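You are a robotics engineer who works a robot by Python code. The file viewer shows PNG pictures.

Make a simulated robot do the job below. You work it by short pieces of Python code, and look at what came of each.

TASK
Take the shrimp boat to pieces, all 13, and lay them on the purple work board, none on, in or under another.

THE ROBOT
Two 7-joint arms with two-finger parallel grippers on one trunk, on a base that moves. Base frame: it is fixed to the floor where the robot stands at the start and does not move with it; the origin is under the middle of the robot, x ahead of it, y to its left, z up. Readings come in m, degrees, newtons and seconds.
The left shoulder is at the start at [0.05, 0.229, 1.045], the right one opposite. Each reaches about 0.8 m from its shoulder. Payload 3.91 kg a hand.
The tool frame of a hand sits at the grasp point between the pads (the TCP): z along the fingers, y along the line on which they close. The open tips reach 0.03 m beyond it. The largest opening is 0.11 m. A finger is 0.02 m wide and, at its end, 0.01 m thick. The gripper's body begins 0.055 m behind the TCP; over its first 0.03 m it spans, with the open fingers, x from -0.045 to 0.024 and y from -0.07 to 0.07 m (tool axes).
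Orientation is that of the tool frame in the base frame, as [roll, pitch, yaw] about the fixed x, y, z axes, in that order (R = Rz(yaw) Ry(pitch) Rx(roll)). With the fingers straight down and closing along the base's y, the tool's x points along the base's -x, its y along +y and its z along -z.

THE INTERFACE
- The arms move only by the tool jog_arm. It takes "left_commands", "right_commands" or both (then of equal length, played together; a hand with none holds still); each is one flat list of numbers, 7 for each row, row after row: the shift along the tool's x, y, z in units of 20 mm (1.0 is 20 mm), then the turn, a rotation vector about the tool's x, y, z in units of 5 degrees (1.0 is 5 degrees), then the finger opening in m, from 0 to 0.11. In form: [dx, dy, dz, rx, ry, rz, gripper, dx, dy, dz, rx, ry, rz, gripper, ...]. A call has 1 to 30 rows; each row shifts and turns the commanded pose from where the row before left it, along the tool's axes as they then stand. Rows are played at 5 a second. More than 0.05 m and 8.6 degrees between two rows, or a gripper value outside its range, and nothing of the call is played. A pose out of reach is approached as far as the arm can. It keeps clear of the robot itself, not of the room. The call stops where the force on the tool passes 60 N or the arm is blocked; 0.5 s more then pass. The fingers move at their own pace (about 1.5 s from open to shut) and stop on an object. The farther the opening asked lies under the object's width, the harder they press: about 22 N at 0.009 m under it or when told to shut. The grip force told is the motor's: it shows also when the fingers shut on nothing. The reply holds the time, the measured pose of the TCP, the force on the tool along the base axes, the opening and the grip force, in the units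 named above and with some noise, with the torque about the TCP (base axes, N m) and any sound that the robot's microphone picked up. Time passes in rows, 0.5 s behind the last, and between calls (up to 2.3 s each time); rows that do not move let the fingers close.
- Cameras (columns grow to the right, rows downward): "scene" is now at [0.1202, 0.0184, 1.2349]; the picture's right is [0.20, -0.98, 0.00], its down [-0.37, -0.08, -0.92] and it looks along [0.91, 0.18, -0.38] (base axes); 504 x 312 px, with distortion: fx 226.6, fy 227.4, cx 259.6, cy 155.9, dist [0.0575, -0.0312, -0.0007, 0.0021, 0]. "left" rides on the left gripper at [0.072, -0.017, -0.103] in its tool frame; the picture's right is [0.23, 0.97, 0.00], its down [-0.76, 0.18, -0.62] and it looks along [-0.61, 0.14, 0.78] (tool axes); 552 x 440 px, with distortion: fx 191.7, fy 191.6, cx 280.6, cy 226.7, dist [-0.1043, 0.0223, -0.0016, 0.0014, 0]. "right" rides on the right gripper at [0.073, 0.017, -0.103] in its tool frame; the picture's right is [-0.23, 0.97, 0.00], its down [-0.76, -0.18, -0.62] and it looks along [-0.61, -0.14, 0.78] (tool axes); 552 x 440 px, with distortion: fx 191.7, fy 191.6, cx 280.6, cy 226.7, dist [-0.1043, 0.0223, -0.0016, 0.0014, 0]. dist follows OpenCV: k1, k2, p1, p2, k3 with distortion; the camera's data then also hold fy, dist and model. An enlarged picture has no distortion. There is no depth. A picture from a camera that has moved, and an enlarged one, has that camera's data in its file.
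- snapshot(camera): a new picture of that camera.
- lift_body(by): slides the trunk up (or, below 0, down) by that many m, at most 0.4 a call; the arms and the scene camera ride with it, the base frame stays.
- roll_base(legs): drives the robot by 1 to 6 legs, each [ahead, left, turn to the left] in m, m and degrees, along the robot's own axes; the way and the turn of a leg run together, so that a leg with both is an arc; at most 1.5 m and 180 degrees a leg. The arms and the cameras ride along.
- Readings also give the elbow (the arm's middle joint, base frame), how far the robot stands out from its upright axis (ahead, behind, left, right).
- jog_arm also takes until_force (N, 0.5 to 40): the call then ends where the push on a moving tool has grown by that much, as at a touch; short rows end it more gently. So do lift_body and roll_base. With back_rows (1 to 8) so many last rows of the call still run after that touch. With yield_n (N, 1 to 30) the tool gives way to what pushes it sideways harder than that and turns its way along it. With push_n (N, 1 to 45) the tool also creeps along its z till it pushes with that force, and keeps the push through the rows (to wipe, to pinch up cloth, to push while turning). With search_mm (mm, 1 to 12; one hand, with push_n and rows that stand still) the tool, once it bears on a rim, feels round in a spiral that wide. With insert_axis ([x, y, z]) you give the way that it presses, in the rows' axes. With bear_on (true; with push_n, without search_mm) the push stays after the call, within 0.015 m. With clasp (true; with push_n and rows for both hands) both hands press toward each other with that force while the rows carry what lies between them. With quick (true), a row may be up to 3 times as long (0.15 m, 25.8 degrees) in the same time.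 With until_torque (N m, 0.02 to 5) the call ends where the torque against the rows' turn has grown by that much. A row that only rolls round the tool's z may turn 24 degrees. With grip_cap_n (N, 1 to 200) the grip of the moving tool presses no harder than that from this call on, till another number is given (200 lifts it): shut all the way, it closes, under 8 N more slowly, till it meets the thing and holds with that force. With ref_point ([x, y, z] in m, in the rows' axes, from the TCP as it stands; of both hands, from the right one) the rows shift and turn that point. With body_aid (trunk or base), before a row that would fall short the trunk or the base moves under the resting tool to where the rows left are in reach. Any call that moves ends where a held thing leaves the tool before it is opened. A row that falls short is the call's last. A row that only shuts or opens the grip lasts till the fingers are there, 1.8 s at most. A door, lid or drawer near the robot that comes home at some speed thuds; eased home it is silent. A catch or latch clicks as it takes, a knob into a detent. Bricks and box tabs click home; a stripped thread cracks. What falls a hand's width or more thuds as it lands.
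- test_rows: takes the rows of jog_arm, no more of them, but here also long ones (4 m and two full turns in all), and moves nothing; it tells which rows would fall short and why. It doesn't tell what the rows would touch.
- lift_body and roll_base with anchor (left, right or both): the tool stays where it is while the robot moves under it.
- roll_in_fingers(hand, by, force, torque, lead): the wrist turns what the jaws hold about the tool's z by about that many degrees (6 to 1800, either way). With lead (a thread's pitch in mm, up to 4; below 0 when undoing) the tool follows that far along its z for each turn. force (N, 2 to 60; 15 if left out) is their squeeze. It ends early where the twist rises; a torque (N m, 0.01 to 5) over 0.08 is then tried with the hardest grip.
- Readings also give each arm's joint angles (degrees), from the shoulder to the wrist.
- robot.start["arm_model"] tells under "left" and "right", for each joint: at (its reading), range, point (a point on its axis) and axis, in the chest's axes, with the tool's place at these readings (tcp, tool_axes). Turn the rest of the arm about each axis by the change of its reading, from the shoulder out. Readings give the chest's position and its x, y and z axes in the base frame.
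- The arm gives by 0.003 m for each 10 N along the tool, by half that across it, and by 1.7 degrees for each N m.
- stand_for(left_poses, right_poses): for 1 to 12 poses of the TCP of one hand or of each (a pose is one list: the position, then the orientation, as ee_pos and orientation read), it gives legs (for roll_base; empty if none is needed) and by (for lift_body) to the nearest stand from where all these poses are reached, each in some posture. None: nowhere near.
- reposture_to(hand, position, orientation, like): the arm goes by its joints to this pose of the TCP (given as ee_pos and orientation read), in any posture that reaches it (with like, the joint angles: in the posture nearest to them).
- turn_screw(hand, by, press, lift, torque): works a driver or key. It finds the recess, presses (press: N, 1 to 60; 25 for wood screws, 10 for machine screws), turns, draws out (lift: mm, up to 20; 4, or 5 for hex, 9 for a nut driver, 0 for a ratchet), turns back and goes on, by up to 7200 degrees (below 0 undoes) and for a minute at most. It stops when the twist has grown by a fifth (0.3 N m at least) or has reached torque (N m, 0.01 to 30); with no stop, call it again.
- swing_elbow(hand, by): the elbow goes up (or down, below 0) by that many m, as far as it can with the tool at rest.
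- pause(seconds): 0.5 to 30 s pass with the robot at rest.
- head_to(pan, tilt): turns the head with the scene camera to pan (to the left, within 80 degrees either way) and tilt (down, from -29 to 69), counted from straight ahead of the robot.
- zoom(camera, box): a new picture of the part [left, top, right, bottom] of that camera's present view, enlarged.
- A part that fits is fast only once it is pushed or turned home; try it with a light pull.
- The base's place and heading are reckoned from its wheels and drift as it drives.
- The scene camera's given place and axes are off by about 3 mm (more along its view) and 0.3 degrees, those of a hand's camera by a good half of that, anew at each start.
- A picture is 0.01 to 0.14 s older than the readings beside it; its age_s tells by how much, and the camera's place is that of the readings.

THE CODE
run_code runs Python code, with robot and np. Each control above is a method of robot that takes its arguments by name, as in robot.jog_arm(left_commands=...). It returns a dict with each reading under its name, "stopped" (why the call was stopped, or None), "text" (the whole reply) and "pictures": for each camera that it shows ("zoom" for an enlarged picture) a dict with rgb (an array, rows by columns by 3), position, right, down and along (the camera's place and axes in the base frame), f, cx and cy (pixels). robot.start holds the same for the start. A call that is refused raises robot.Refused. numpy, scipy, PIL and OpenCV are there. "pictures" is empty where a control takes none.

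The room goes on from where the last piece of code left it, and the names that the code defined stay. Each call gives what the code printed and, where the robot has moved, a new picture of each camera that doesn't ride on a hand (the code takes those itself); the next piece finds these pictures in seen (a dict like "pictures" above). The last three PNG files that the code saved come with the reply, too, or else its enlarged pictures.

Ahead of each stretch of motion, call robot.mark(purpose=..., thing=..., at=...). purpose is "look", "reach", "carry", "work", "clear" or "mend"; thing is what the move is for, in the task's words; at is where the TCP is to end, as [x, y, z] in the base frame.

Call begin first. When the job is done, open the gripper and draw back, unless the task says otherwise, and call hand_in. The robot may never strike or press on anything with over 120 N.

Request:
begin()

```text
The code runs in /workdir/runs/start0.
time: 0.0
left_ee_pos: [0.3976, 0.2196, 1.2513]
left_orientation: [-179.9, -0.1, 180.0]
left_ft_force: [-0.3, 0.0, -0.2]
left_moment: [0.01, -0.01, 0.01]
left_width: 0.1098
left_grasp_force: 0.1
left_joint angles: [156.8, 27.8, -124.1, 68.3, 141.4, -115.2, 34.3]
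left_elbow: [0.1721, 0.3632, 1.2998]
right_ee_pos: [0.4036, -0.1078, 1.2808]
right_orientation: [179.9, 0.2, 179.9]
right_ft_force: [0.0, 0.5, 0.5]
right_moment: [-0.01, 0.0, -0.02]
right_width: 0.1098
right_grasp_force: 0.1
right_joint angles: [157.5, 6.5, -131.9, 51.9, -23.1, 115.2, -145.4]
right_elbow: [0.1806, -0.2498, 1.3269]
trunk travel left (down, up): [-0.265, 0.238]
robot x, y, heading: [0.0006, 0.0026, -0.1]
stands out: [0.45, 0.295, 0.433, 0.324]
chest position: [0.0003, 0.0002, 1.0438]
chest axes: [[1.0, 0.0, 0.0], [0.0, 1.0, 0.0], [0.0, 0.0, 1.0]]
head pan, tilt: [11.4, 22.4]
at 0 s; pictures: scene
```

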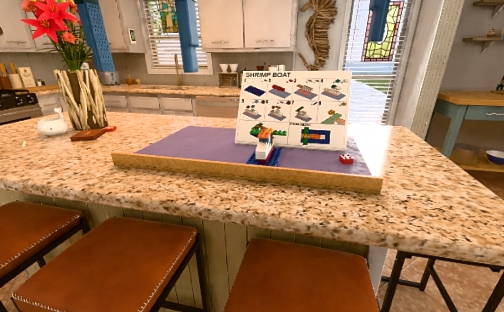

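```python
from PIL import Image
import cv2, json
print({k:v for k,v in robot.start.items() if k not in('pictures','text')})
def save(p,name,scale=1):
    im=Image.fromarray(p['rgb'])
    if scale!=1: im=im.resize((int(im.width*scale),int(im.height*scale)),Image.LANCZOS)
    im.save(name)
r=robot.zoom(camera='scene',box=[230,65,360,155]); zcard=r['pictures']['zoom']; save(zcard,'card.png')
r=robot.zoom(camera='scene',box=[230,115,310,175]); zb=r['pictures']['zoom']; save(zb,'boat.png')
r=robot.zoom(camera='scene',box=[100,100,400,210]); zbd=r['pictures']['zoom']; save(zbd,'board.png')
for z in (zcard,zb,zbd): print({k:(v if k!='rgb' else v.shape) for k,v in z.items()})
```

```text
{'stopped': None, 'time': 0.0, 'left_ee_pos': [0.3976, 0.2196, 1.2513], 'left_orientation': [-179.9, -0.1, 180.0], 'left_ft_force': [-0.3, 0.0, -0.2], 'left_moment': [0.01, -0.01, 0.01], 'left_width': 0.1098, 'left_grasp_force': 0.1, 'left_joint angles': [156.8, 27.8, -124.1, 68.3, 141.4, -115.2, 34.3], 'left_elbow': [0.1721, 0.3632, 1.2998], 'right_ee_pos': [0.4036, -0.1078, 1.2808], 'right_orientation': [179.9, 0.2, 179.9], 'right_ft_force': [0.0, 0.5, 0.5], 'right_moment': [-0.01, 0.0, -0.02], 'right_width': 0.1098, 'right_grasp_force': 0.1, 'right_joint angles': [157.5, 6.5, -131.9, 51.9, -23.1, 115.2, -145.4], 'right_elbow': [0.1806, -0.2498, 1.3269], 'trunk travel left (down, up)': [-0.265, 0.238], 'robot x, y, heading': [0.0006, 0.0026, -0.1], 'stands out': [0.45, 0.295, 0.433, 0.324], 'chest position': [0.0003, 0.0002, 1.0438], 'chest axes': [[1.0, 0.0, 0.0], [0.0, 1.0, 0.0], [0.0, 0.0, 1.0]], 'head pan, tilt': [11.4, 22.4], 'arm_model': {'left': {'at': [156.83, 27.79, -124.06, 68.3, 141.37, -115.17, 34.26], 'range': [[-66.0, 170.0], [-23.0, 147.0], [-147.0, 147.0], [2.0, 144.0], [-164.0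, 164.0], [-115.0, 115.0], [-172.0, 172.0]], 'point': [[0.05, 0.1646, 0.0], [0.05, 0.229, 0.0], [0.0824, 0.2724, 0.0756], [0.1713, 0.3589, 0.2548], [0.2446, 0.3242, 0.3098], [0.3973, 0.2204, 0.3967], [0.3973, 0.2203, 0.3417]], 'axis': [[0.0, -1.0, 0.0], [-0.9193, 0.0, 0.3935], [-0.3481, -0.4663, -0.8132], [0.6589, 0.4954, -0.5661], [-0.7483, 0.5086, -0.4259], [-0.5627, -0.8266, 0.0016], [0.0004, 0.0017, 1.0]], 'slides': [False, False, False, False, False, False, False], 'tcp': [0.3972, 0.2201, 0.2067], 'tool_axes': [[-1.0, -0.0003, 0.0004], [-0.0003, 1.0, -0.0017], [-0.0004, -0.0017, -1.0]]}, 'right': {'at': [157.49, 6.54, -131.9, 51.87, -23.12, 115.16, -145.44], 'range': [[-66.0, 170.0], [-23.0, 147.0], [-147.0, 147.0], [2.0, 144.0], [-164.0, 164.0], [-115.0, 115.0], [-172.0, 172.0]], 'point': [[0.05, -0.1646, 0.0], [0.05, -0.229, 0.0], [0.0854, -0.2396, 0.0854], [0.1809, -0.2495, 0.281], [0.2505, -0.2113, 0.3386], [0.4026, -0.107, 0.4257], [0.4027, -0.1069, 0.3707]], 'axis': [[0.0, -1.0, 0.0], [0.9238, 0.0, -0.3829], [0.3804, -0.1138, 0.9178], [-0.6585, 0.6635, 0.3552], [0.7457, 0.5114, 0.4271], [-0.5656, 0.8247, 0.0001], [0.0017, 0.0013, -1.0]], 'slides': [False, False, False, False, False, False, False], 'tcp': [0.4029, -0.1068, 0.2357], 'tool_axes': [[-1.0, 0.002, -0.0017], [0.002, 1.0, 0.0013], [0.0017, 0.0013, -1.0]]}}}
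{'position': array([0.1202, 0.0184, 1.2349]), 'right': array([ 0.1977, -0.9803,  0.    ]), 'down': array([-0.3728, -0.0752, -0.9249]), 'along': array([ 0.9066,  0.1828, -0.3803]), 'f': 796.7, 'cx': 129.6, 'cy': 315.5, 'age_s': 0.025, 'rgb': (313, 504, 3)}
{'position': array([0.1202, 0.0184, 1.2349]), 'right': array([ 0.1977, -0.9803,  0.    ]), 'down': array([-0.3728, -0.0752, -0.9249]), 'along': array([ 0.9066,  0.1828, -0.3803]), 'f': 1187.3, 'cx': 197.9, 'cy': 212.8, 'age_s': 0.025, 'rgb': (313, 504, 3)}
{'position': array([0.1202, 0.0184, 1.2349]), 'right': array([ 0.1977, -0.9803,  0.    ]), 'down': array([-0.3728, -0.0752, -0.9249]), 'along': array([ 0.9066,  0.1828, -0.3803]), 'f': 387.7, 'cx': 268.6, 'cy': 157.7, 'age_s': 0.025, 'rgb': (313, 504, 3)}
at 0 s; pictures: card.png, boat.png, board.png
```

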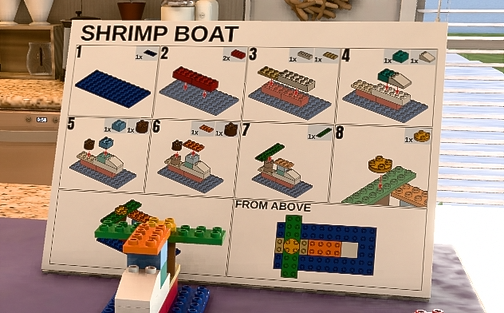

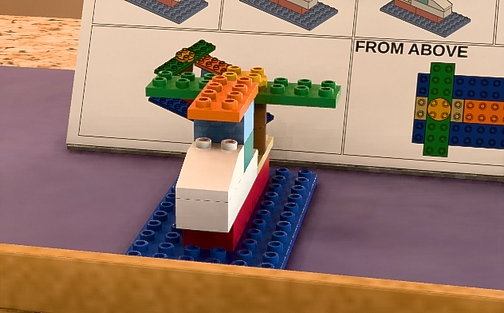

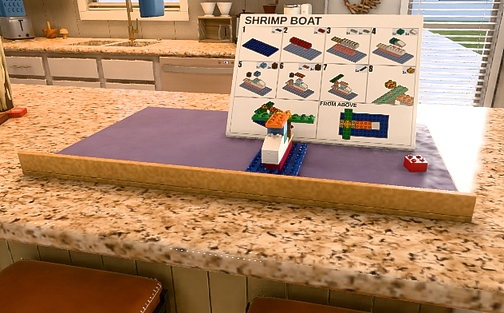

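```python
def zm(box,cam='scene'):
    return robot.zoom(camera=cam,box=box)['pictures']['zoom']
def tile(ps,cols,name,scale=1):
    ims=[p['rgb'] if isinstance(p,dict) else p for p in ps]
    h=max(i.shape[0] for i in ims); w=max(i.shape[1] for i in ims)
    rows=(len(ims)+cols-1)//cols
    out=np.zeros((rows*h,cols*w,3),np.uint8)
    for k,i in enumerate(ims):
        r,c=divmod(k,cols); out[r*h:r*h+i.shape[0],c*w:c*w+i.shape[1]]=i
    im=Image.fromarray(out)
    if scale!=1: im=im.resize((int(im.width*scale),int(im.height*scale)),Image.LANCZOS)
    im.save(name)
tile([zm([240,74,300,104]),zm([292,74,352,104]),zm([238,96,298,126]),zm([292,98,352,128])],2,'steps.png',1.6)
tile([zm([240,118,300,152]),zm([290,118,350,152]),zm([240,120,295,172]),zm([325,145,365,170])],2,'steps2.png',1.6)
```

```text
at 0 s; pictures: steps.png, steps2.png
```

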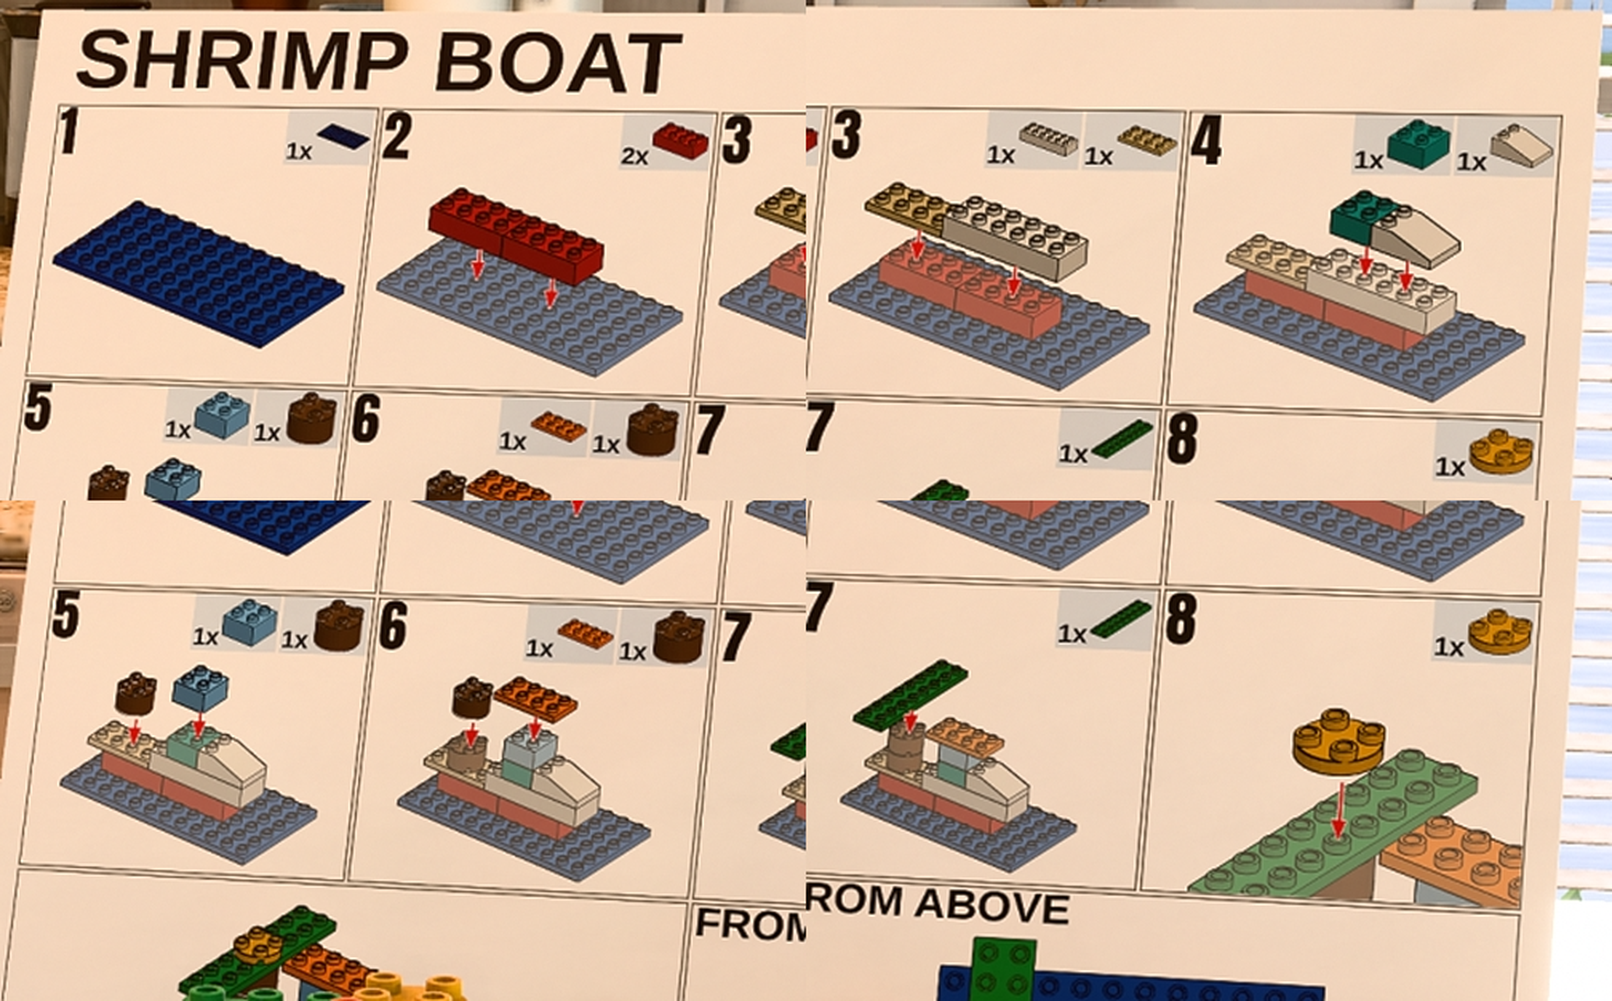

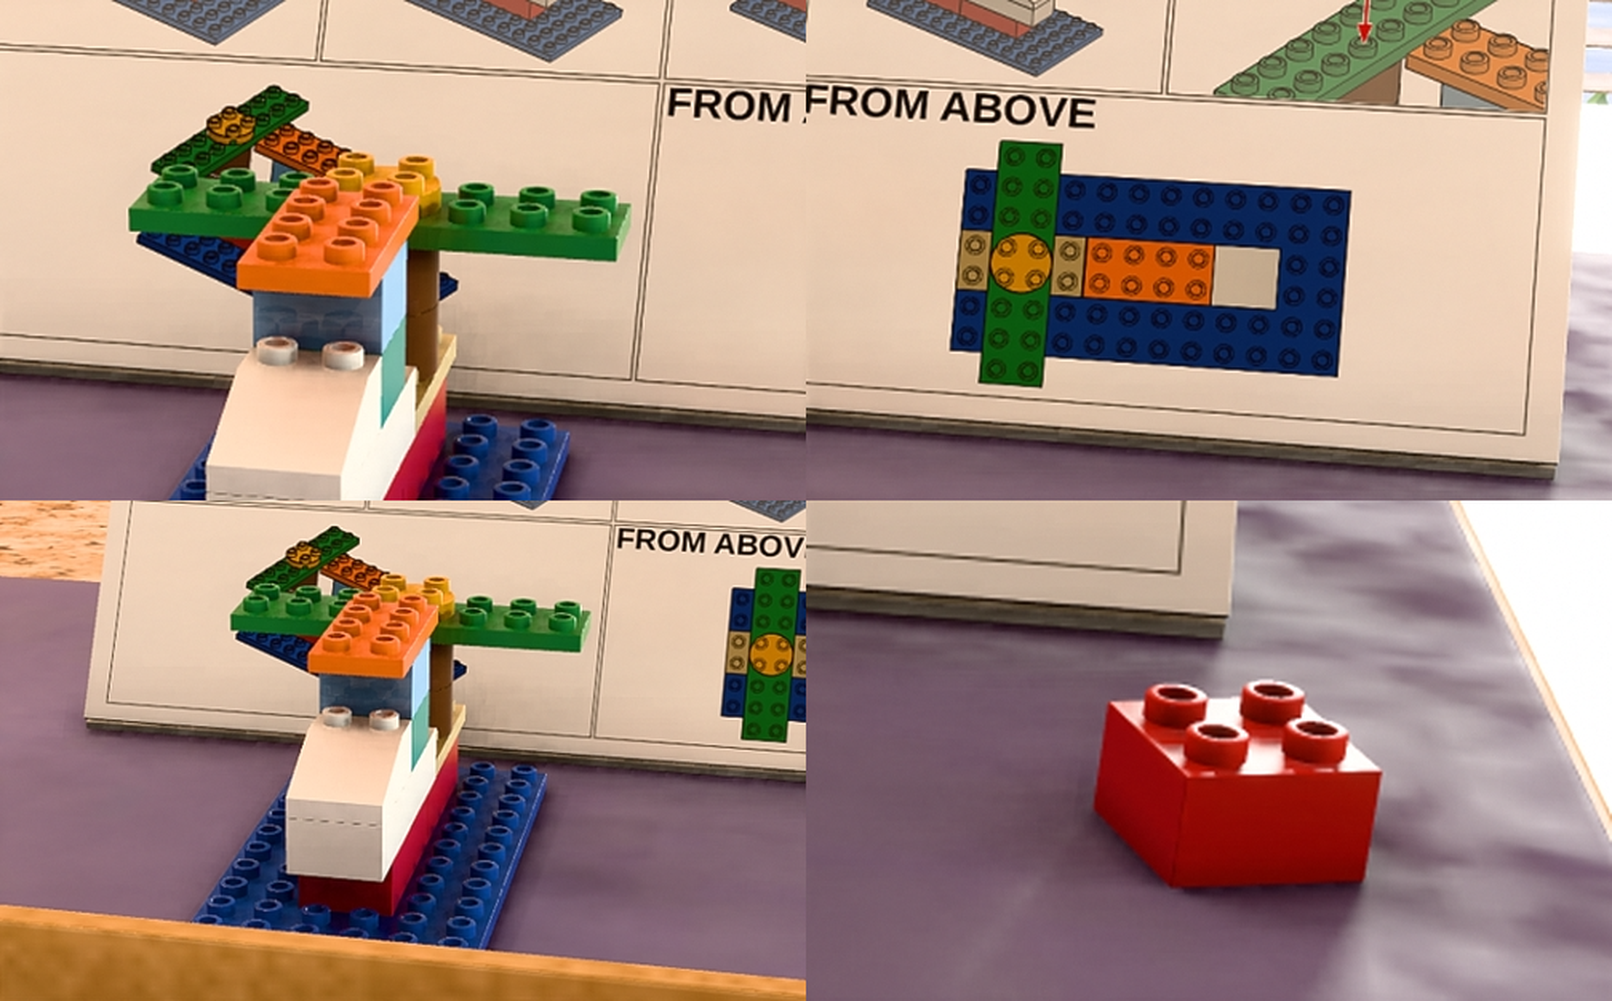

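```python
pl=robot.snapshot(camera='left')['pictures']['left']; pr=robot.snapshot(camera='right')['pictures']['right']; ps=robot.snapshot(camera='scene')['pictures']['scene']
save(pl,'l.png',2); save(pr,'r.png',2); save(ps,'s.png',3)
for z in (pl,pr,ps): print({k:(v if k!='rgb' else v.shape) for k,v in z.items()})
```

```text
{'position': array([0.3259, 0.2025, 1.3557]), 'right': array([-0.2282,  0.9736, -0.0018]), 'down': array([0.7619, 0.1798, 0.6222]), 'along': array([ 0.6062,  0.1406, -0.7828]), 'f': 191.7, 'cx': 280.6, 'cy': 226.7, 'fy': 191.6, 'dist': array([-0.1043,  0.0223, -0.0016,  0.0014,  0.    ]), 'model': 'radial', 'age_s': 0.03, 'rgb': (440, 552, 3)}
{'position': array([ 0.3297, -0.0902,  1.3832]), 'right': array([2.297e-01, 9.733e-01, 9.000e-04]), 'down': array([ 0.7606, -0.18  ,  0.6238]), 'along': array([ 0.6073, -0.1427, -0.7816]), 'f': 191.7, 'cx': 280.6, 'cy': 226.7, 'fy': 191.6, 'dist': array([-0.1043,  0.0223, -0.0016,  0.0014,  0.    ]), 'model': 'radial', 'age_s': 0.029, 'rgb': (440, 552, 3)}
{'position': array([0.1202, 0.0184, 1.2349]), 'right': array([ 0.1977, -0.9803,  0.    ]), 'down': array([-0.3728, -0.0752, -0.9249]), 'along': array([ 0.9066,  0.1828, -0.3803]), 'f': 226.6, 'cx': 259.6, 'cy': 155.9, 'fy': 227.4, 'dist': array([ 0.0575, -0.0312, -0.0007,  0.0021,  0.    ]), 'model': 'radial', 'age_s': 0.025, 'rgb': (312, 504, 3)}
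at 0 s; pictures: l.png, r.png, s.png
```

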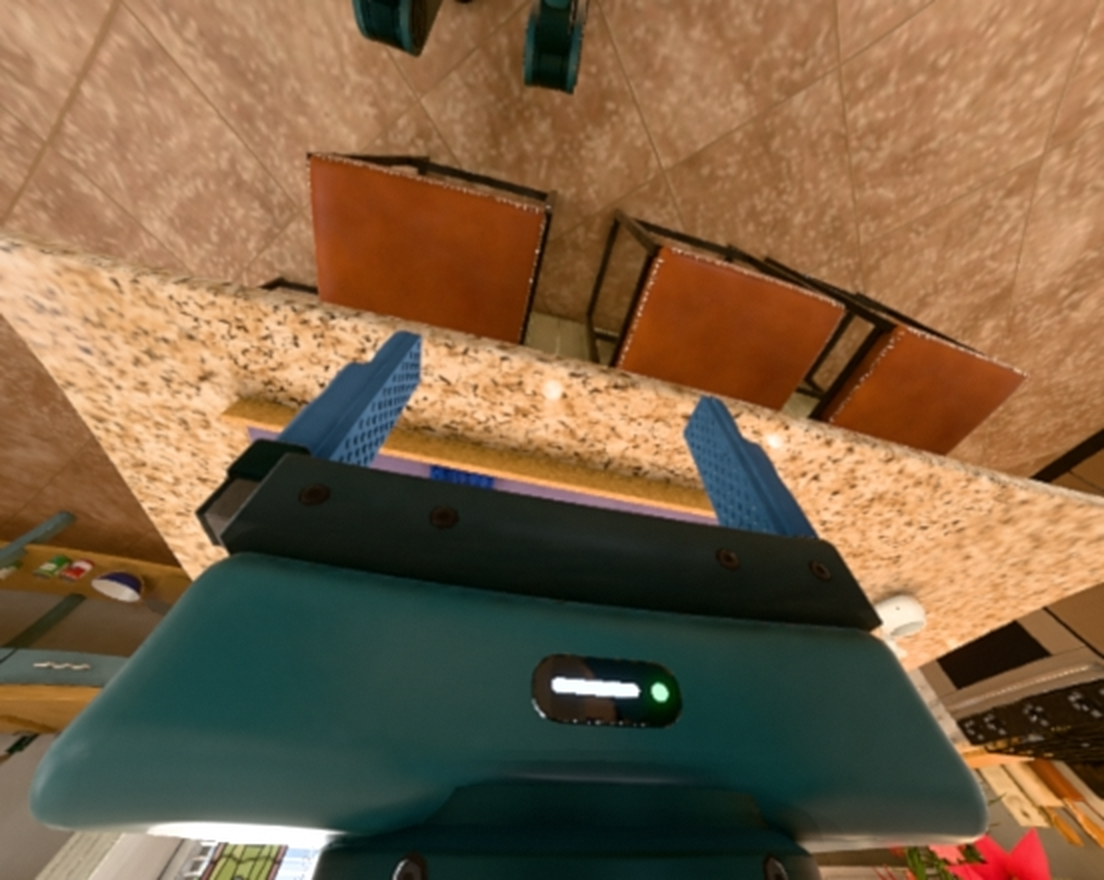

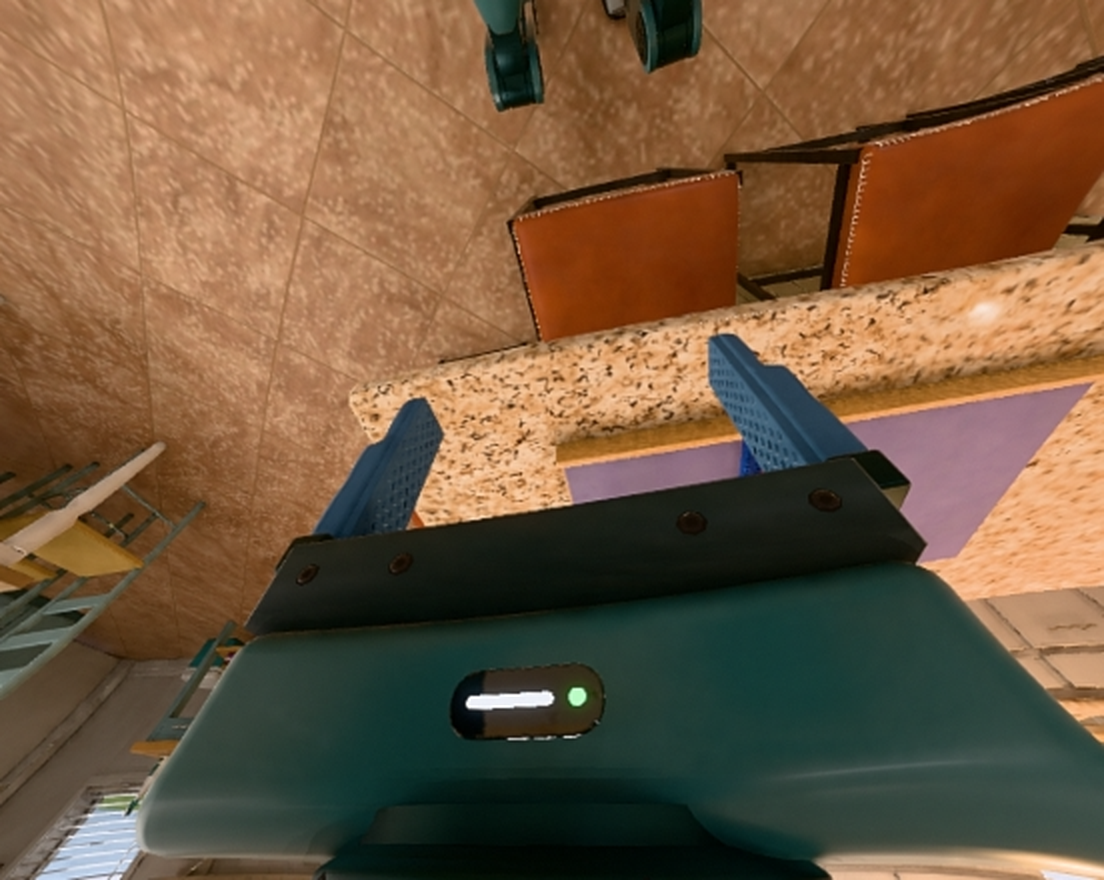

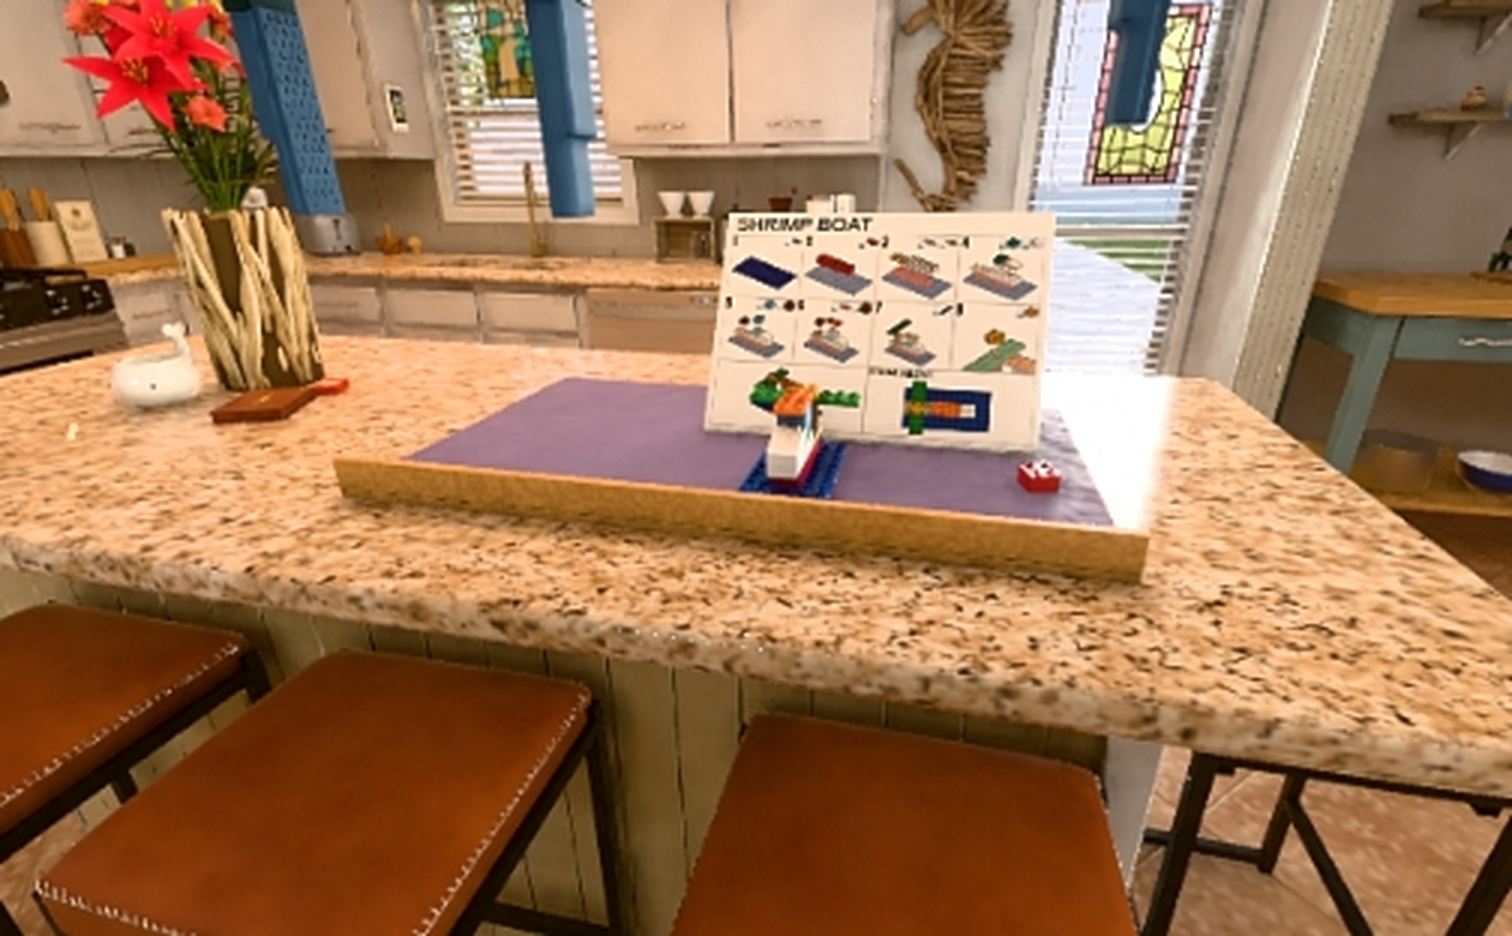

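```python
from scipy.spatial.transform import Rotation as Rot
from scipy.optimize import least_squares
def Kof(p): return np.array([[p['f'],0,p['cx']],[0,p.get('fy',p['f']),p['cy']],[0,0,1.]])
def Rof(p):
    M=np.array([p['right'],p['down'],p['along']],float); u,s,vt=np.linalg.svd(M); return u@vt
def ray(p,uv):
    d=np.array(p.get('dist',np.zeros(5)),float)
    n=cv2.undistortPointsIter(np.array([[uv]],float),Kof(p),d,None,None,(3,100,1e-9))[0,0]
    v=Rof(p).T@np.array([n[0],n[1],1]); return np.array(p['position'],float),v/np.linalg.norm(v)
def proj(p,X):
    X=np.atleast_2d(np.array(X,float)); Xc=(X-p['position'])@Rof(p).T
    d=np.array(p.get('dist',np.zeros(5)),float)
    uv,_=cv2.projectPoints(Xc,np.zeros(3),np.zeros(3),Kof(p),d); return uv[:,0,:]
def onz(p,uv,z):
    o,v=ray(p,uv); return o+v*(z-o[2])/v[2]
def tri(*obs):
    A=np.zeros((3,3));b=np.zeros(3);rs=[ray(p,uv) for p,uv in obs]
    for o,v in rs:
        M=np.eye(3)-np.outer(v,v);A+=M;b+=M@o
    X=np.linalg.solve(A,b); return X,[float(np.linalg.norm(np.cross(X-o,v))) for o,v in rs]
np.set_printoptions(precision=4,suppress=True)
z1=zm([355,165,405,200]); z2=zm([260,205,310,245],'right'); z3=zm([100,190,150,230],'left'); z4=zm([205,220,255,260],'left')
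for i,z in enumerate((z1,z2,z3,z4)): print(z['rgb'].shape)
tile([z1,z2,z3,z4],2,'rim.png',1.5)
zB=zm([238,122,298,170]); save(zB,'boat.png',3)
```

```text
(313, 504, 3)
(443, 552, 3)
(443, 552, 3)
(443, 552, 3)
at 0 s; pictures: rim.png, boat.png
```

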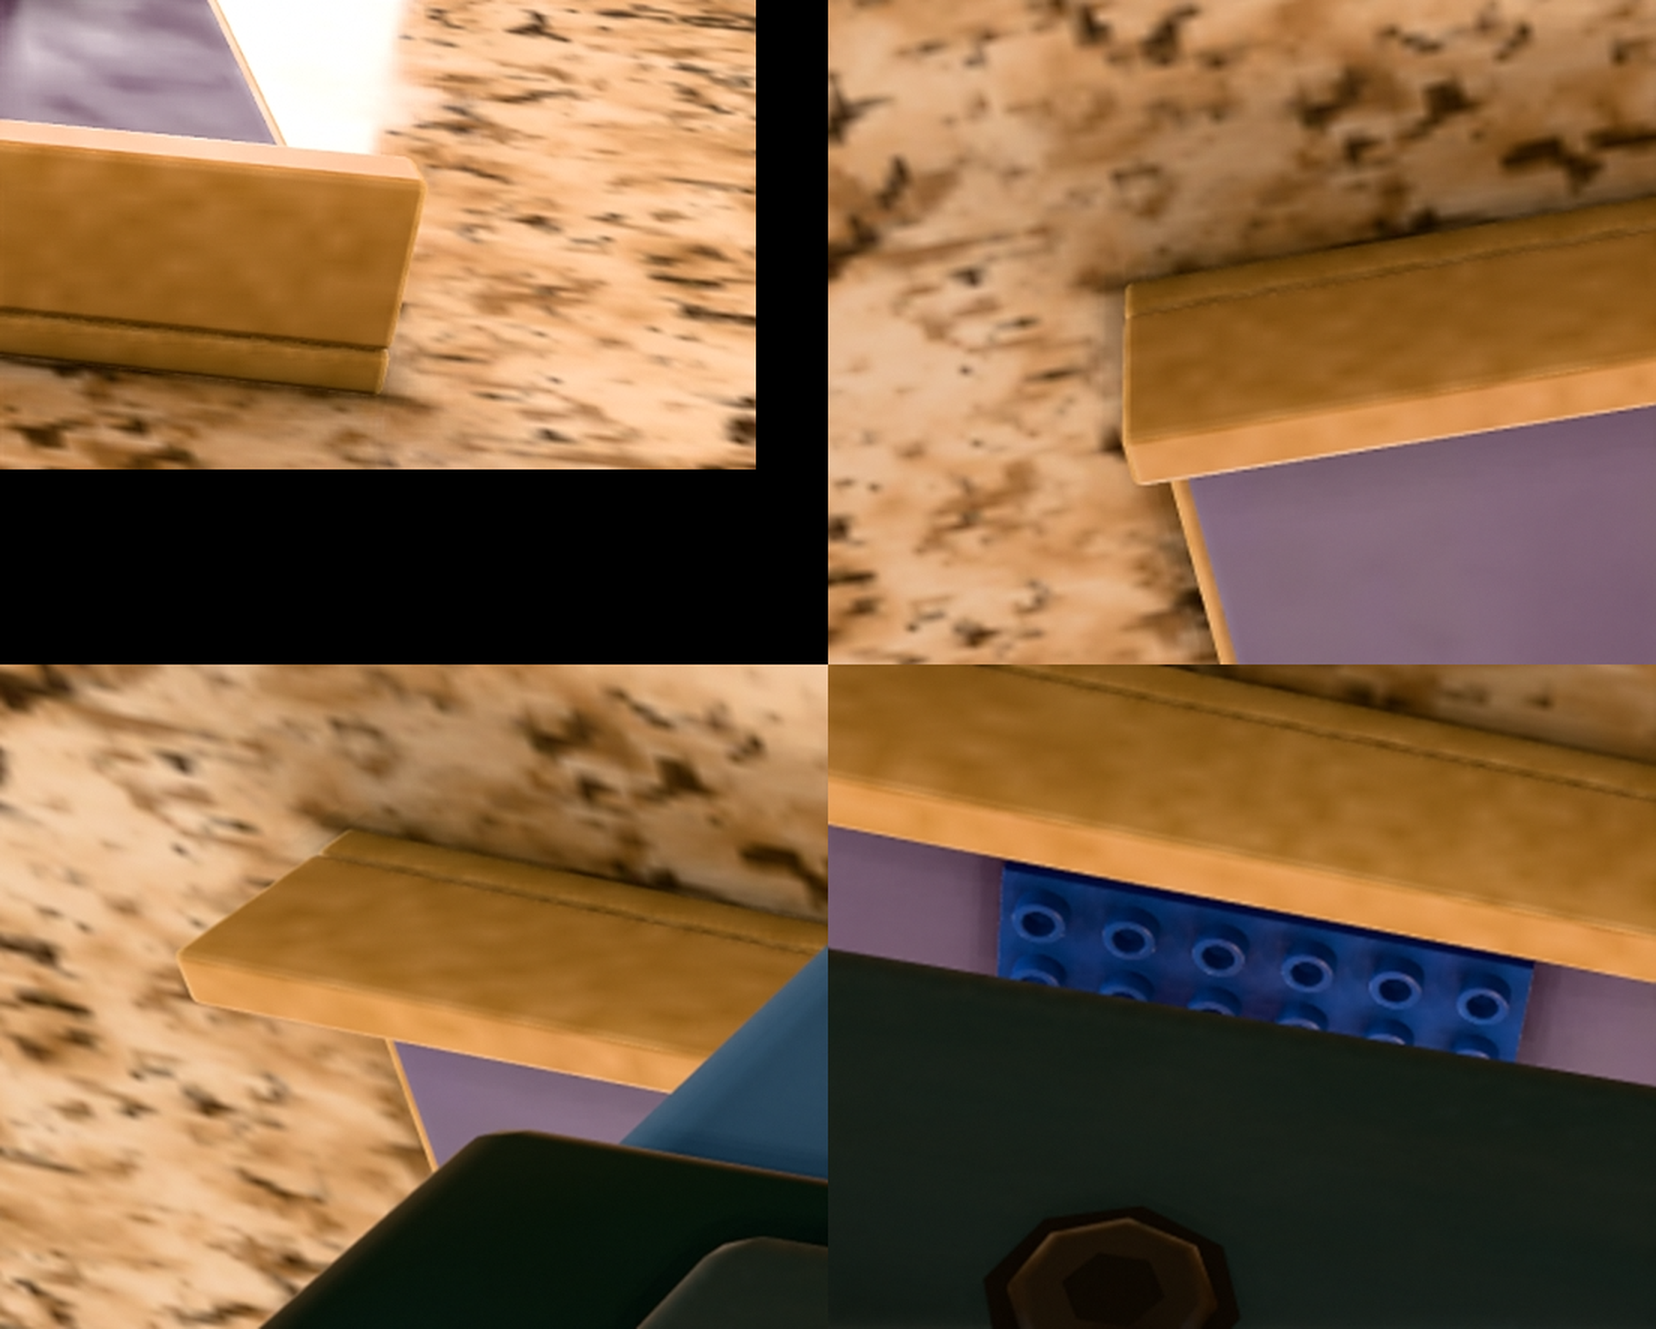

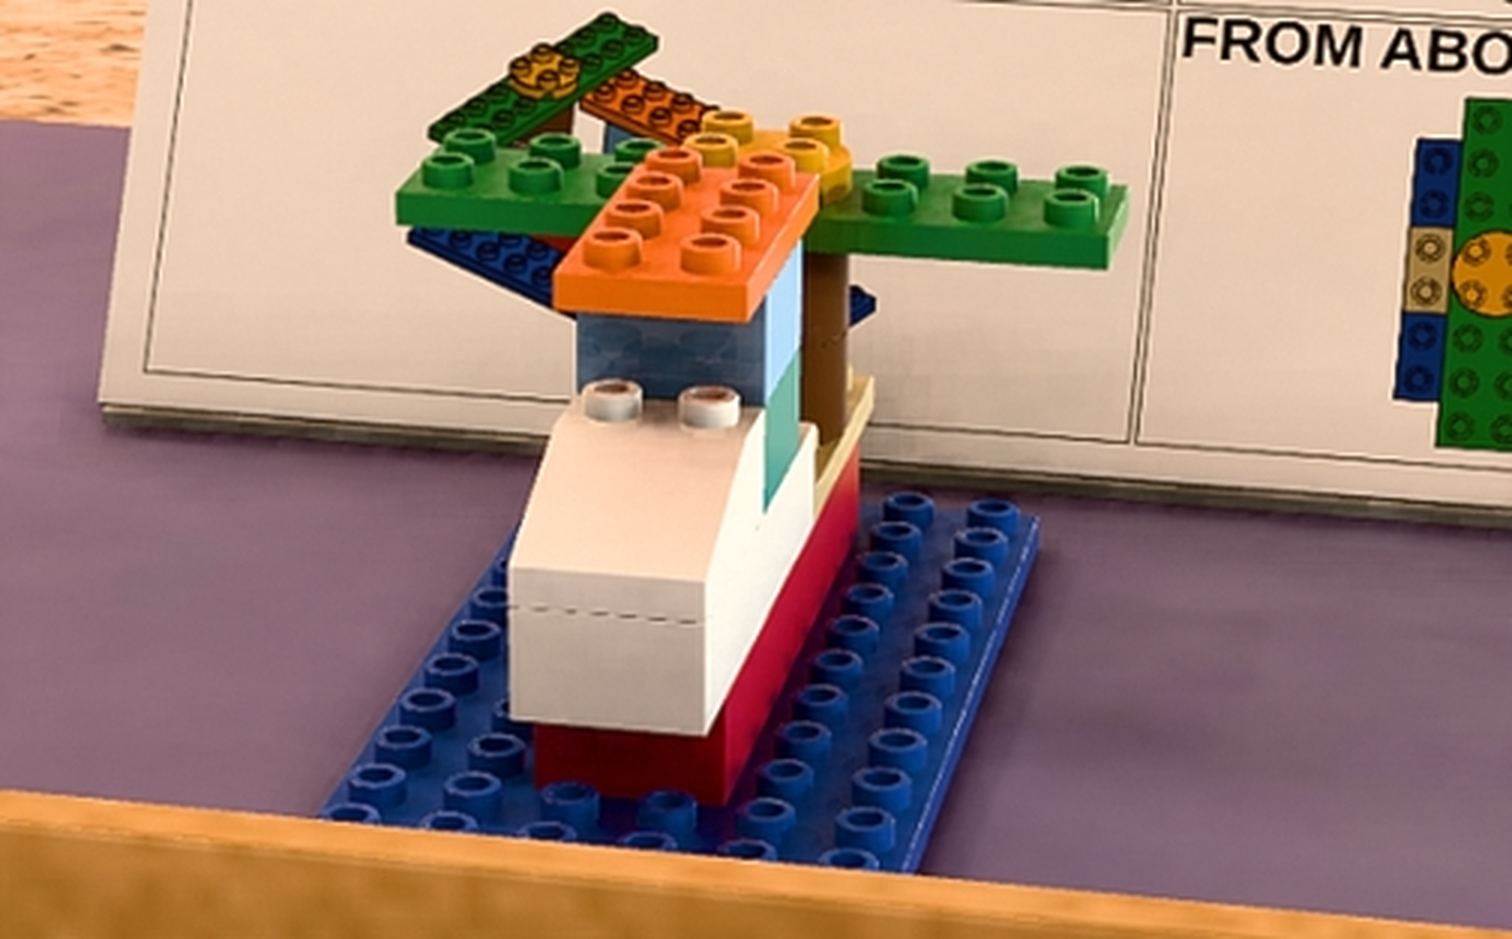

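```python
def P(x,y,s=1.5,ox=0,oy=0): return ((x-ox+.5)/s-.5,(y-oy+.5)/s-.5)
for n,a,b,c in [('topfront',(424,181),(1127,447),(180,957)),('topback',(410,157),(1137,484),(194,1002)),('bottom',(380,394),(1128,286),(350,831)),('seam',(387,349),(1126,317),(322,853))]:
    print(n,tri((z1,P(*a)),(z2,P(*b,ox=828)),(z3,P(*c,oy=664.5))))
# model: u from stern (0) to bow (12); v to the base +y side ; h in mm nominal
obs=[]
S=4.0
def add(p,u,v,h,px,st=0): obs.append((p,u,v,h,st,px))
col=[(992,510),(980,538),(967,569),(954,601),(940,633),(927,667),(912,705),(897,742),(882,780),(865,819),(848,858)]
for i,c in enumerate(col): add(zB,i+.5,-2.5,6.4,P(*c,s=3),1)
col=[(909,501),(895,531),(882,561),(867,594),(853,626),(837,660),(821,696),(804,733),(786,771),(766,810),(745,850)]
for i,c in enumerate(col): add(zB,i+.5,-1.5,6.4,P(*c,s=3),1)
for u,c in [(9.5,(377,775)),(8.5,(403,738)),(7.5,(428,701)),(6.5,(452,665)),(5.5,(474,631))]: add(zB,u,2.5,6.4,P(*c,s=3),1)
for u,v,c in [(7.5,.5,(613,239)),(7.5,-.5,(711,243)),(6.5,.5,(635,209)),(6.5,-.5,(730,215)),(5.5,.5,(655,182)),(5.5,-.5,(749,188)),(4.5,.5,(675,156)),(4.5,-.5,(767,161))]: add(zB,u,v,89.6,P(*c,s=3),1)
for u,v,c in [(2.5,3.5,(447,162)),(1.5,3.5,(470,137)),(2.5,-3.5,(1071,198)),(1.5,-3.5,(1081,174)),(2.5,-2.5,(979,193)),(2.5,-1.5,(890,187)),(2.5,2.5,(536,167))]: add(zB,u,v,76.8,P(*c,s=3),1)
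for u,v,c in [(1.5,.5,(727,119)),(1.5,-.5,(815,123)),(2.5,.5,(711,142)),(2.5,-.5,(801,147))]: add(zB,u,v,83.2,P(*c,s=3),1)
for u,v,c in [(7.5,.5,(612,390)),(7.5,-.5,(709,396))]: add(zB,u,v,64,P(*c,s=3),1)
for u,v,h,c in [(10,1,25.6,(511,720)),(10,-1,25.6,(706,736)),(10,1,44.8,(510,606)),(10,-1,44.8,(706,621)),(8,1,89.6,(553,273)),(8,-1,89.6,(749,282)),(8,-1,83.2,(749,318)),(3,-4,76.8,(1109,237)),(3,-4,70.4,(1107,268)),(3,4,76.8,(396,193)),(0,-3,6.4,(1038,517)),(9,-1,6.4,(724,806))]: add(zB,u,v,h,P(*c,s=3))
for i,c in enumerate([(1038,921),(1128,940),(1217,957),(1307,973),(1394,988),(1483,1005)]): add(z4,11.5,i-2.5,6.4,P(*c,ox=828,oy=664.5),1)
def model(q,u,v,h,st=0):
    x0,y0,z0,th,s,sh=q
    a=np.array([-np.cos(th),-np.sin(th),0]); b=np.array([-np.sin(th),np.cos(th),0])
    return np.array([x0,y0,z0])+s*(a*(u-6)*.016+b*v*.016+np.array([0,0,h/1000]))+np.array([0,0,st*sh])
def res(q): return np.concatenate([proj(p,model(q,u,v,h,st))[0]-px for p,u,v,h,st,px in obs])
f=least_squares(res,[.7,.1,.93,0,1,.004]); q=f.x; print(q,np.degrees(q[3]),np.abs(f.fun).max(),f.fun.std())
f=least_squares(lambda x:res([*x[:4],1,x[4]]),[.7,.1,.93,0,.004]); print(f.x,np.degrees(f.x[3]),np.abs(f.fun).max(),f.fun.std())
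```

```text
topfront (array([ 0.6687, -0.1773,  0.9678]), [0.0026274050318709076, 0.0005544794791162071, 0.0031037268089710167])
topback (array([ 0.6776, -0.1774,  0.9682]), [0.0024611399775123274, 0.0003628771543183072, 0.00268553059814714])
bottom (array([ 0.6678, -0.1776,  0.9237]), [0.0025003833598535616, 0.0003187510696205017, 0.002602164589259551])
seam (array([ 0.6679, -0.1774,  0.9326]), [0.002831971328426134, 0.0005620293403380758, 0.003345763687332435])
[ 0.8064  0.141   0.9372 -0.0377  0.9997  0.0033] -2.1573897295648843 8.440590001202253 2.2762903243085746
[ 0.8065  0.141   0.9372 -0.0375  0.0033] -2.1512077186589957 8.44988089164903 2.2766941318068774
at 0 s; pictures: none, as the robot has not moved
```

```python
for o,r_ in zip(obs,res(q).reshape(-1,2)): print(o[1:5],r_.round(1))
```

```text
(0.5, -2.5, 6.4, 1) [1.8 1.2]
(1.5, -2.5, 6.4, 1) [1.3 1.8]
(2.5, -2.5, 6.4, 1) [1.  1.8]
(3.5, -2.5, 6.4, 1) [0.6 1.8]
(4.5, -2.5, 6.4, 1) [0.3 2.2]
(5.5, -2.5, 6.4, 1) [-0.6  2.4]
(6.5, -2.5, 6.4, 1) [-1.   1.7]
(7.5, -2.5, 6.4, 1) [-1.5  1.8]
(8.5, -2.5, 6.4, 1) [-2.4  2. ]
(9.5, -2.5, 6.4, 1) [-2.7  2.5]
(10.5, -2.5, 6.4, 1) [-3.4  3.5]
(0.5, -1.5, 6.4, 1) [1.1 1.9]
(1.5, -1.5, 6.4, 1) [0.8 1.7]
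(2.5, -1.5, 6.4, 1) [-0.   1.9]
(3.5, -1.5, 6.4, 1) [-0.3  1.5]
(4.5, -1.5, 6.4, 1) [-1.2  1.8]
(5.5, -1.5, 6.4, 1) [-1.6  1.9]
(6.5, -1.5, 6.4, 1) [-2.2  1.7]
(7.5, -1.5, 6.4, 1) [-2.7  1.7]
(8.5, -1.5, 6.4, 1) [-3.2  1.9]
(9.5, -1.5, 6.4, 1) [-3.2  2.2]
(10.5, -1.5, 6.4, 1) [-3.2  2.8]
(9.5, 2.5, 6.4, 1) [-4.  1.]
(8.5, 2.5, 6.4, 1) [-3.5  0.5]
(7.5, 2.5, 6.4, 1) [-3.1  0.5]
(6.5, 2.5, 6.4, 1) [-2.6  0.6]
(5.5, 2.5, 6.4, 1) [-1.8  0.6]
(7.5, 0.5, 89.6, 1) [-2.3 -1.1]
(7.5, -0.5, 89.6, 1) [-2.  -0.1]
(6.5, 0.5, 89.6, 1) [-2.  -0.5]
(6.5, -0.5, 89.6, 1) [-1.3 -0.2]
(5.5, 0.5, 89.6, 1) [-1.3 -0.5]
(5.5, -0.5, 89.6, 1) [-0.8 -0.3]
(4.5, 0.5, 89.6, 1) [-0.9 -0.4]
(4.5, -0.5, 89.6, 1) [-0.3 -0.1]
(2.5, 3.5, 76.8, 1) [ 0.2 -1. ]
(1.5, 3.5, 76.8, 1) [ 0.3 -0.6]
(2.5, -3.5, 76.8, 1) [1.5 1. ]
(1.5, -3.5, 76.8, 1) [2.3 0.6]
(2.5, -2.5, 76.8, 1) [1.4 0.6]
(2.5, -1.5, 76.8, 1) [0.7 0.6]
(2.5, 2.5, 76.8, 1) [-0.4 -0.7]
(1.5, 0.5, 83.2, 1) [ 1.4 -0.5]
(1.5, -0.5, 83.2, 1) [1.5 0. ]
(2.5, 0.5, 83.2, 1) [ 0.4 -0.3]
(2.5, -0.5, 83.2, 1) [0.4 0. ]
(7.5, 0.5, 64, 1) [-2.  -0.2]
(7.5, -0.5, 64, 1) [-1.8  0.3]
(10, 1, 25.6, 0) [-4.9 -0.2]
(10, -1, 25.6, 0) [-3.1  0.8]
(10, 1, 44.8, 0) [-4.9 -0.3]
(10, -1, 44.8, 0) [-2.7  0.7]
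(8, 1, 89.6, 0) [-2.8 -2. ]
(8, -1, 89.6, 0) [-1.6 -0.2]
(8, -1, 83.2, 0) [-1.7  0.8]
(3, -4, 76.8, 0) [ 2.  -0.4]
(3, -4, 70.4, 0) [2.1 1.2]
(3, 4, 76.8, 0) [-1.3 -2.3]
(0, -3, 6.4, 0) [2.6 0.7]
(9, -1, 6.4, 0) [-2.3  1.5]
(11.5, -2.5, 6.4, 1) [-8.4  2.3]
(11.5, -1.5, 6.4, 1) [-7.2  1.7]
(11.5, -0.5, 6.4, 1) [-5.8  2.3]
(11.5, 0.5, 6.4, 1) [-5.7  3.4]
(11.5, 1.5, 6.4, 1) [-4.1  5.1]
(11.5, 2.5, 6.4, 1) [-4.4  5.4]
at 0 s; pictures: none, as the robot has not moved
```

```python
obsS=[o for o in obs if o[0] is zB]
def resS(x): return np.concatenate([proj(p,model([*x[:4],1,x[4]],u,v,h,st))[0]-px for p,u,v,h,st,px in obsS])
f=least_squares(resS,[.7,.1,.93,0,.004]); print(f.x,np.degrees(f.x[3]),np.abs(f.fun).max(),f.fun.std())
q=np.array([*f.x[:4],1,f.x[4]])
for o in obs[-6:]: print(onz(o[0],o[5],q[2]+.0064+.0035), model(q,*o[1:5]))
zb_=0.935
for n,c in dict(farleft=(563,378),nearleft=(408,460),nearright=(1113,524),farright=(1055,408),cardL=(705,433),cardR=(1037,455),red=(1040,492)).items(): print(n,onz(ps,P(*c,s=3),zb_))
for n,c in dict(rimL=(334,459),rimR=(1147,537)).items(): print(n,onz(ps,P(*c,s=3),0.968))
for n,c in dict(e1=(0,540),e2=(760,650),e3=(1511,755)).items(): print(n,onz(ps,P(*c,s=3),0.924))
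# stools
print('stool corner A',tri((pl,P(308,154,2)),(pr,P(510,222,2))))
print('stool corner B',tri((pl,P(548,210,2)),(pr,P(738,172,2))))
print('stool2 corner',tri((pl,P(662,247,2)),(pr,P(864,147,2))))
print('wheel',tri((pl,P(548,92,2)),(pr,P(672,66,2))))
o,v=ray(ps,P(729,213,3)); print(o,v)
o,v=ray(ps,P(1055,213,3)); print(o,v)
```

```text
[ 0.8145  0.1417  0.9343 -0.0225  0.0037] -1.286356981222652 1.4025416263958732 0.4665299038435055
[0.7183 0.1058 0.9442] [0.7256 0.1037 0.9444]
[0.7192 0.1216 0.9442] [0.7259 0.1197 0.9444]
[0.7196 0.1373 0.9442] [0.7263 0.1357 0.9444]
[0.7198 0.1533 0.9442] [0.7267 0.1517 0.9444]
[0.7199 0.1689 0.9442] [0.727  0.1677 0.9444]
[0.7204 0.1851 0.9442] [0.7274 0.1837 0.9444]
farleft [1.1581 0.6041 0.935 ]
nearleft [0.7741 0.5991 0.935 ]
nearright [ 0.7619 -0.1774  0.935 ]
farright [ 1.1419 -0.1851  0.935 ]
cardL [0.9373 0.2846 0.935 ]
cardR [ 0.9388 -0.1332  0.935 ]
red [ 0.826  -0.1209  0.935 ]
rimL [0.6893 0.6119 0.968 ]
rimR [ 0.6719 -0.1769  0.968 ]
e1 [0.5411 0.856  0.924 ]
e2 [0.519  0.1136 0.924 ]
e3 [ 0.5136 -0.3389  0.924 ]
stool corner A (array([ 0.3903, -0.1964,  0.6347]), [0.001300693717479573, 0.0013006937174796806])
stool corner B (array([0.3969, 0.1932, 0.6297]), [0.0038845136569022197, 0.0038845136569020935])
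stool2 corner (array([0.4021, 0.3949, 0.6389]), [0.0008359982881602228, 0.0008359982881601936])
wheel (array([0.2179, 0.1477, 0.4227]), [0.0016177282897701275, 0.001617728289770138])
[0.1202 0.0184 1.2349] [ 0.9636  0.2653 -0.0341]
[0.1202 0.0184 1.2349] [ 0.9869 -0.1576 -0.0347]
at 0 s; pictures: none, as the robot has not moved
```

```python
a=zm([150,0,330,110],'left'); b=zm([210,0,390,110],'right'); tile([a,b],2,'base.png',1.5)
for z in (a,b): print({k:(v if k!='rgb' else v.shape) for k,v in z.items()})
for lp,rp in [([[0.88,0.14,1.02,180,0,180]],None),(None,[[0.88,0.14,1.02,180,0,180]]),([[0.75,0.3,0.96,180,0,180]],[[0.88,0.14,1.02,180,0,180]])]:
    kw={}
    if lp: kw['left_poses']=lp
    if rp: kw['right_poses']=rp
    print(robot.stand_for(**kw)['text'])
```

```text
{'position': array([0.3259, 0.2025, 1.3557]), 'right': array([-0.2282,  0.9736, -0.0018]), 'down': array([0.7619, 0.1798, 0.6222]), 'along': array([ 0.6062,  0.1406, -0.7828]), 'f': 518.4, 'cx': 403.1, 'cy': 696.2, 'age_s': 0.03, 'rgb': (443, 552, 3)}
{'position': array([ 0.3297, -0.0902,  1.3832]), 'right': array([0.2297, 0.9733, 0.0009]), 'down': array([ 0.7606, -0.18  ,  0.6238]), 'along': array([ 0.6073, -0.1427, -0.7816]), 'f': 520.1, 'cx': 218.1, 'cy': 698.4, 'age_s': 0.029, 'rgb': (443, 552, 3)}
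legs: [[0.075, 0.15, 0.0], [0.0, 0.0, -90.0]]
by: 0.2
legs: [[0.075, 0.075, 0.0], [0.0, 0.0, 90.0]]
by: 0.1
legs: None
by: None
at 0 s; pictures: scene, base.png
```

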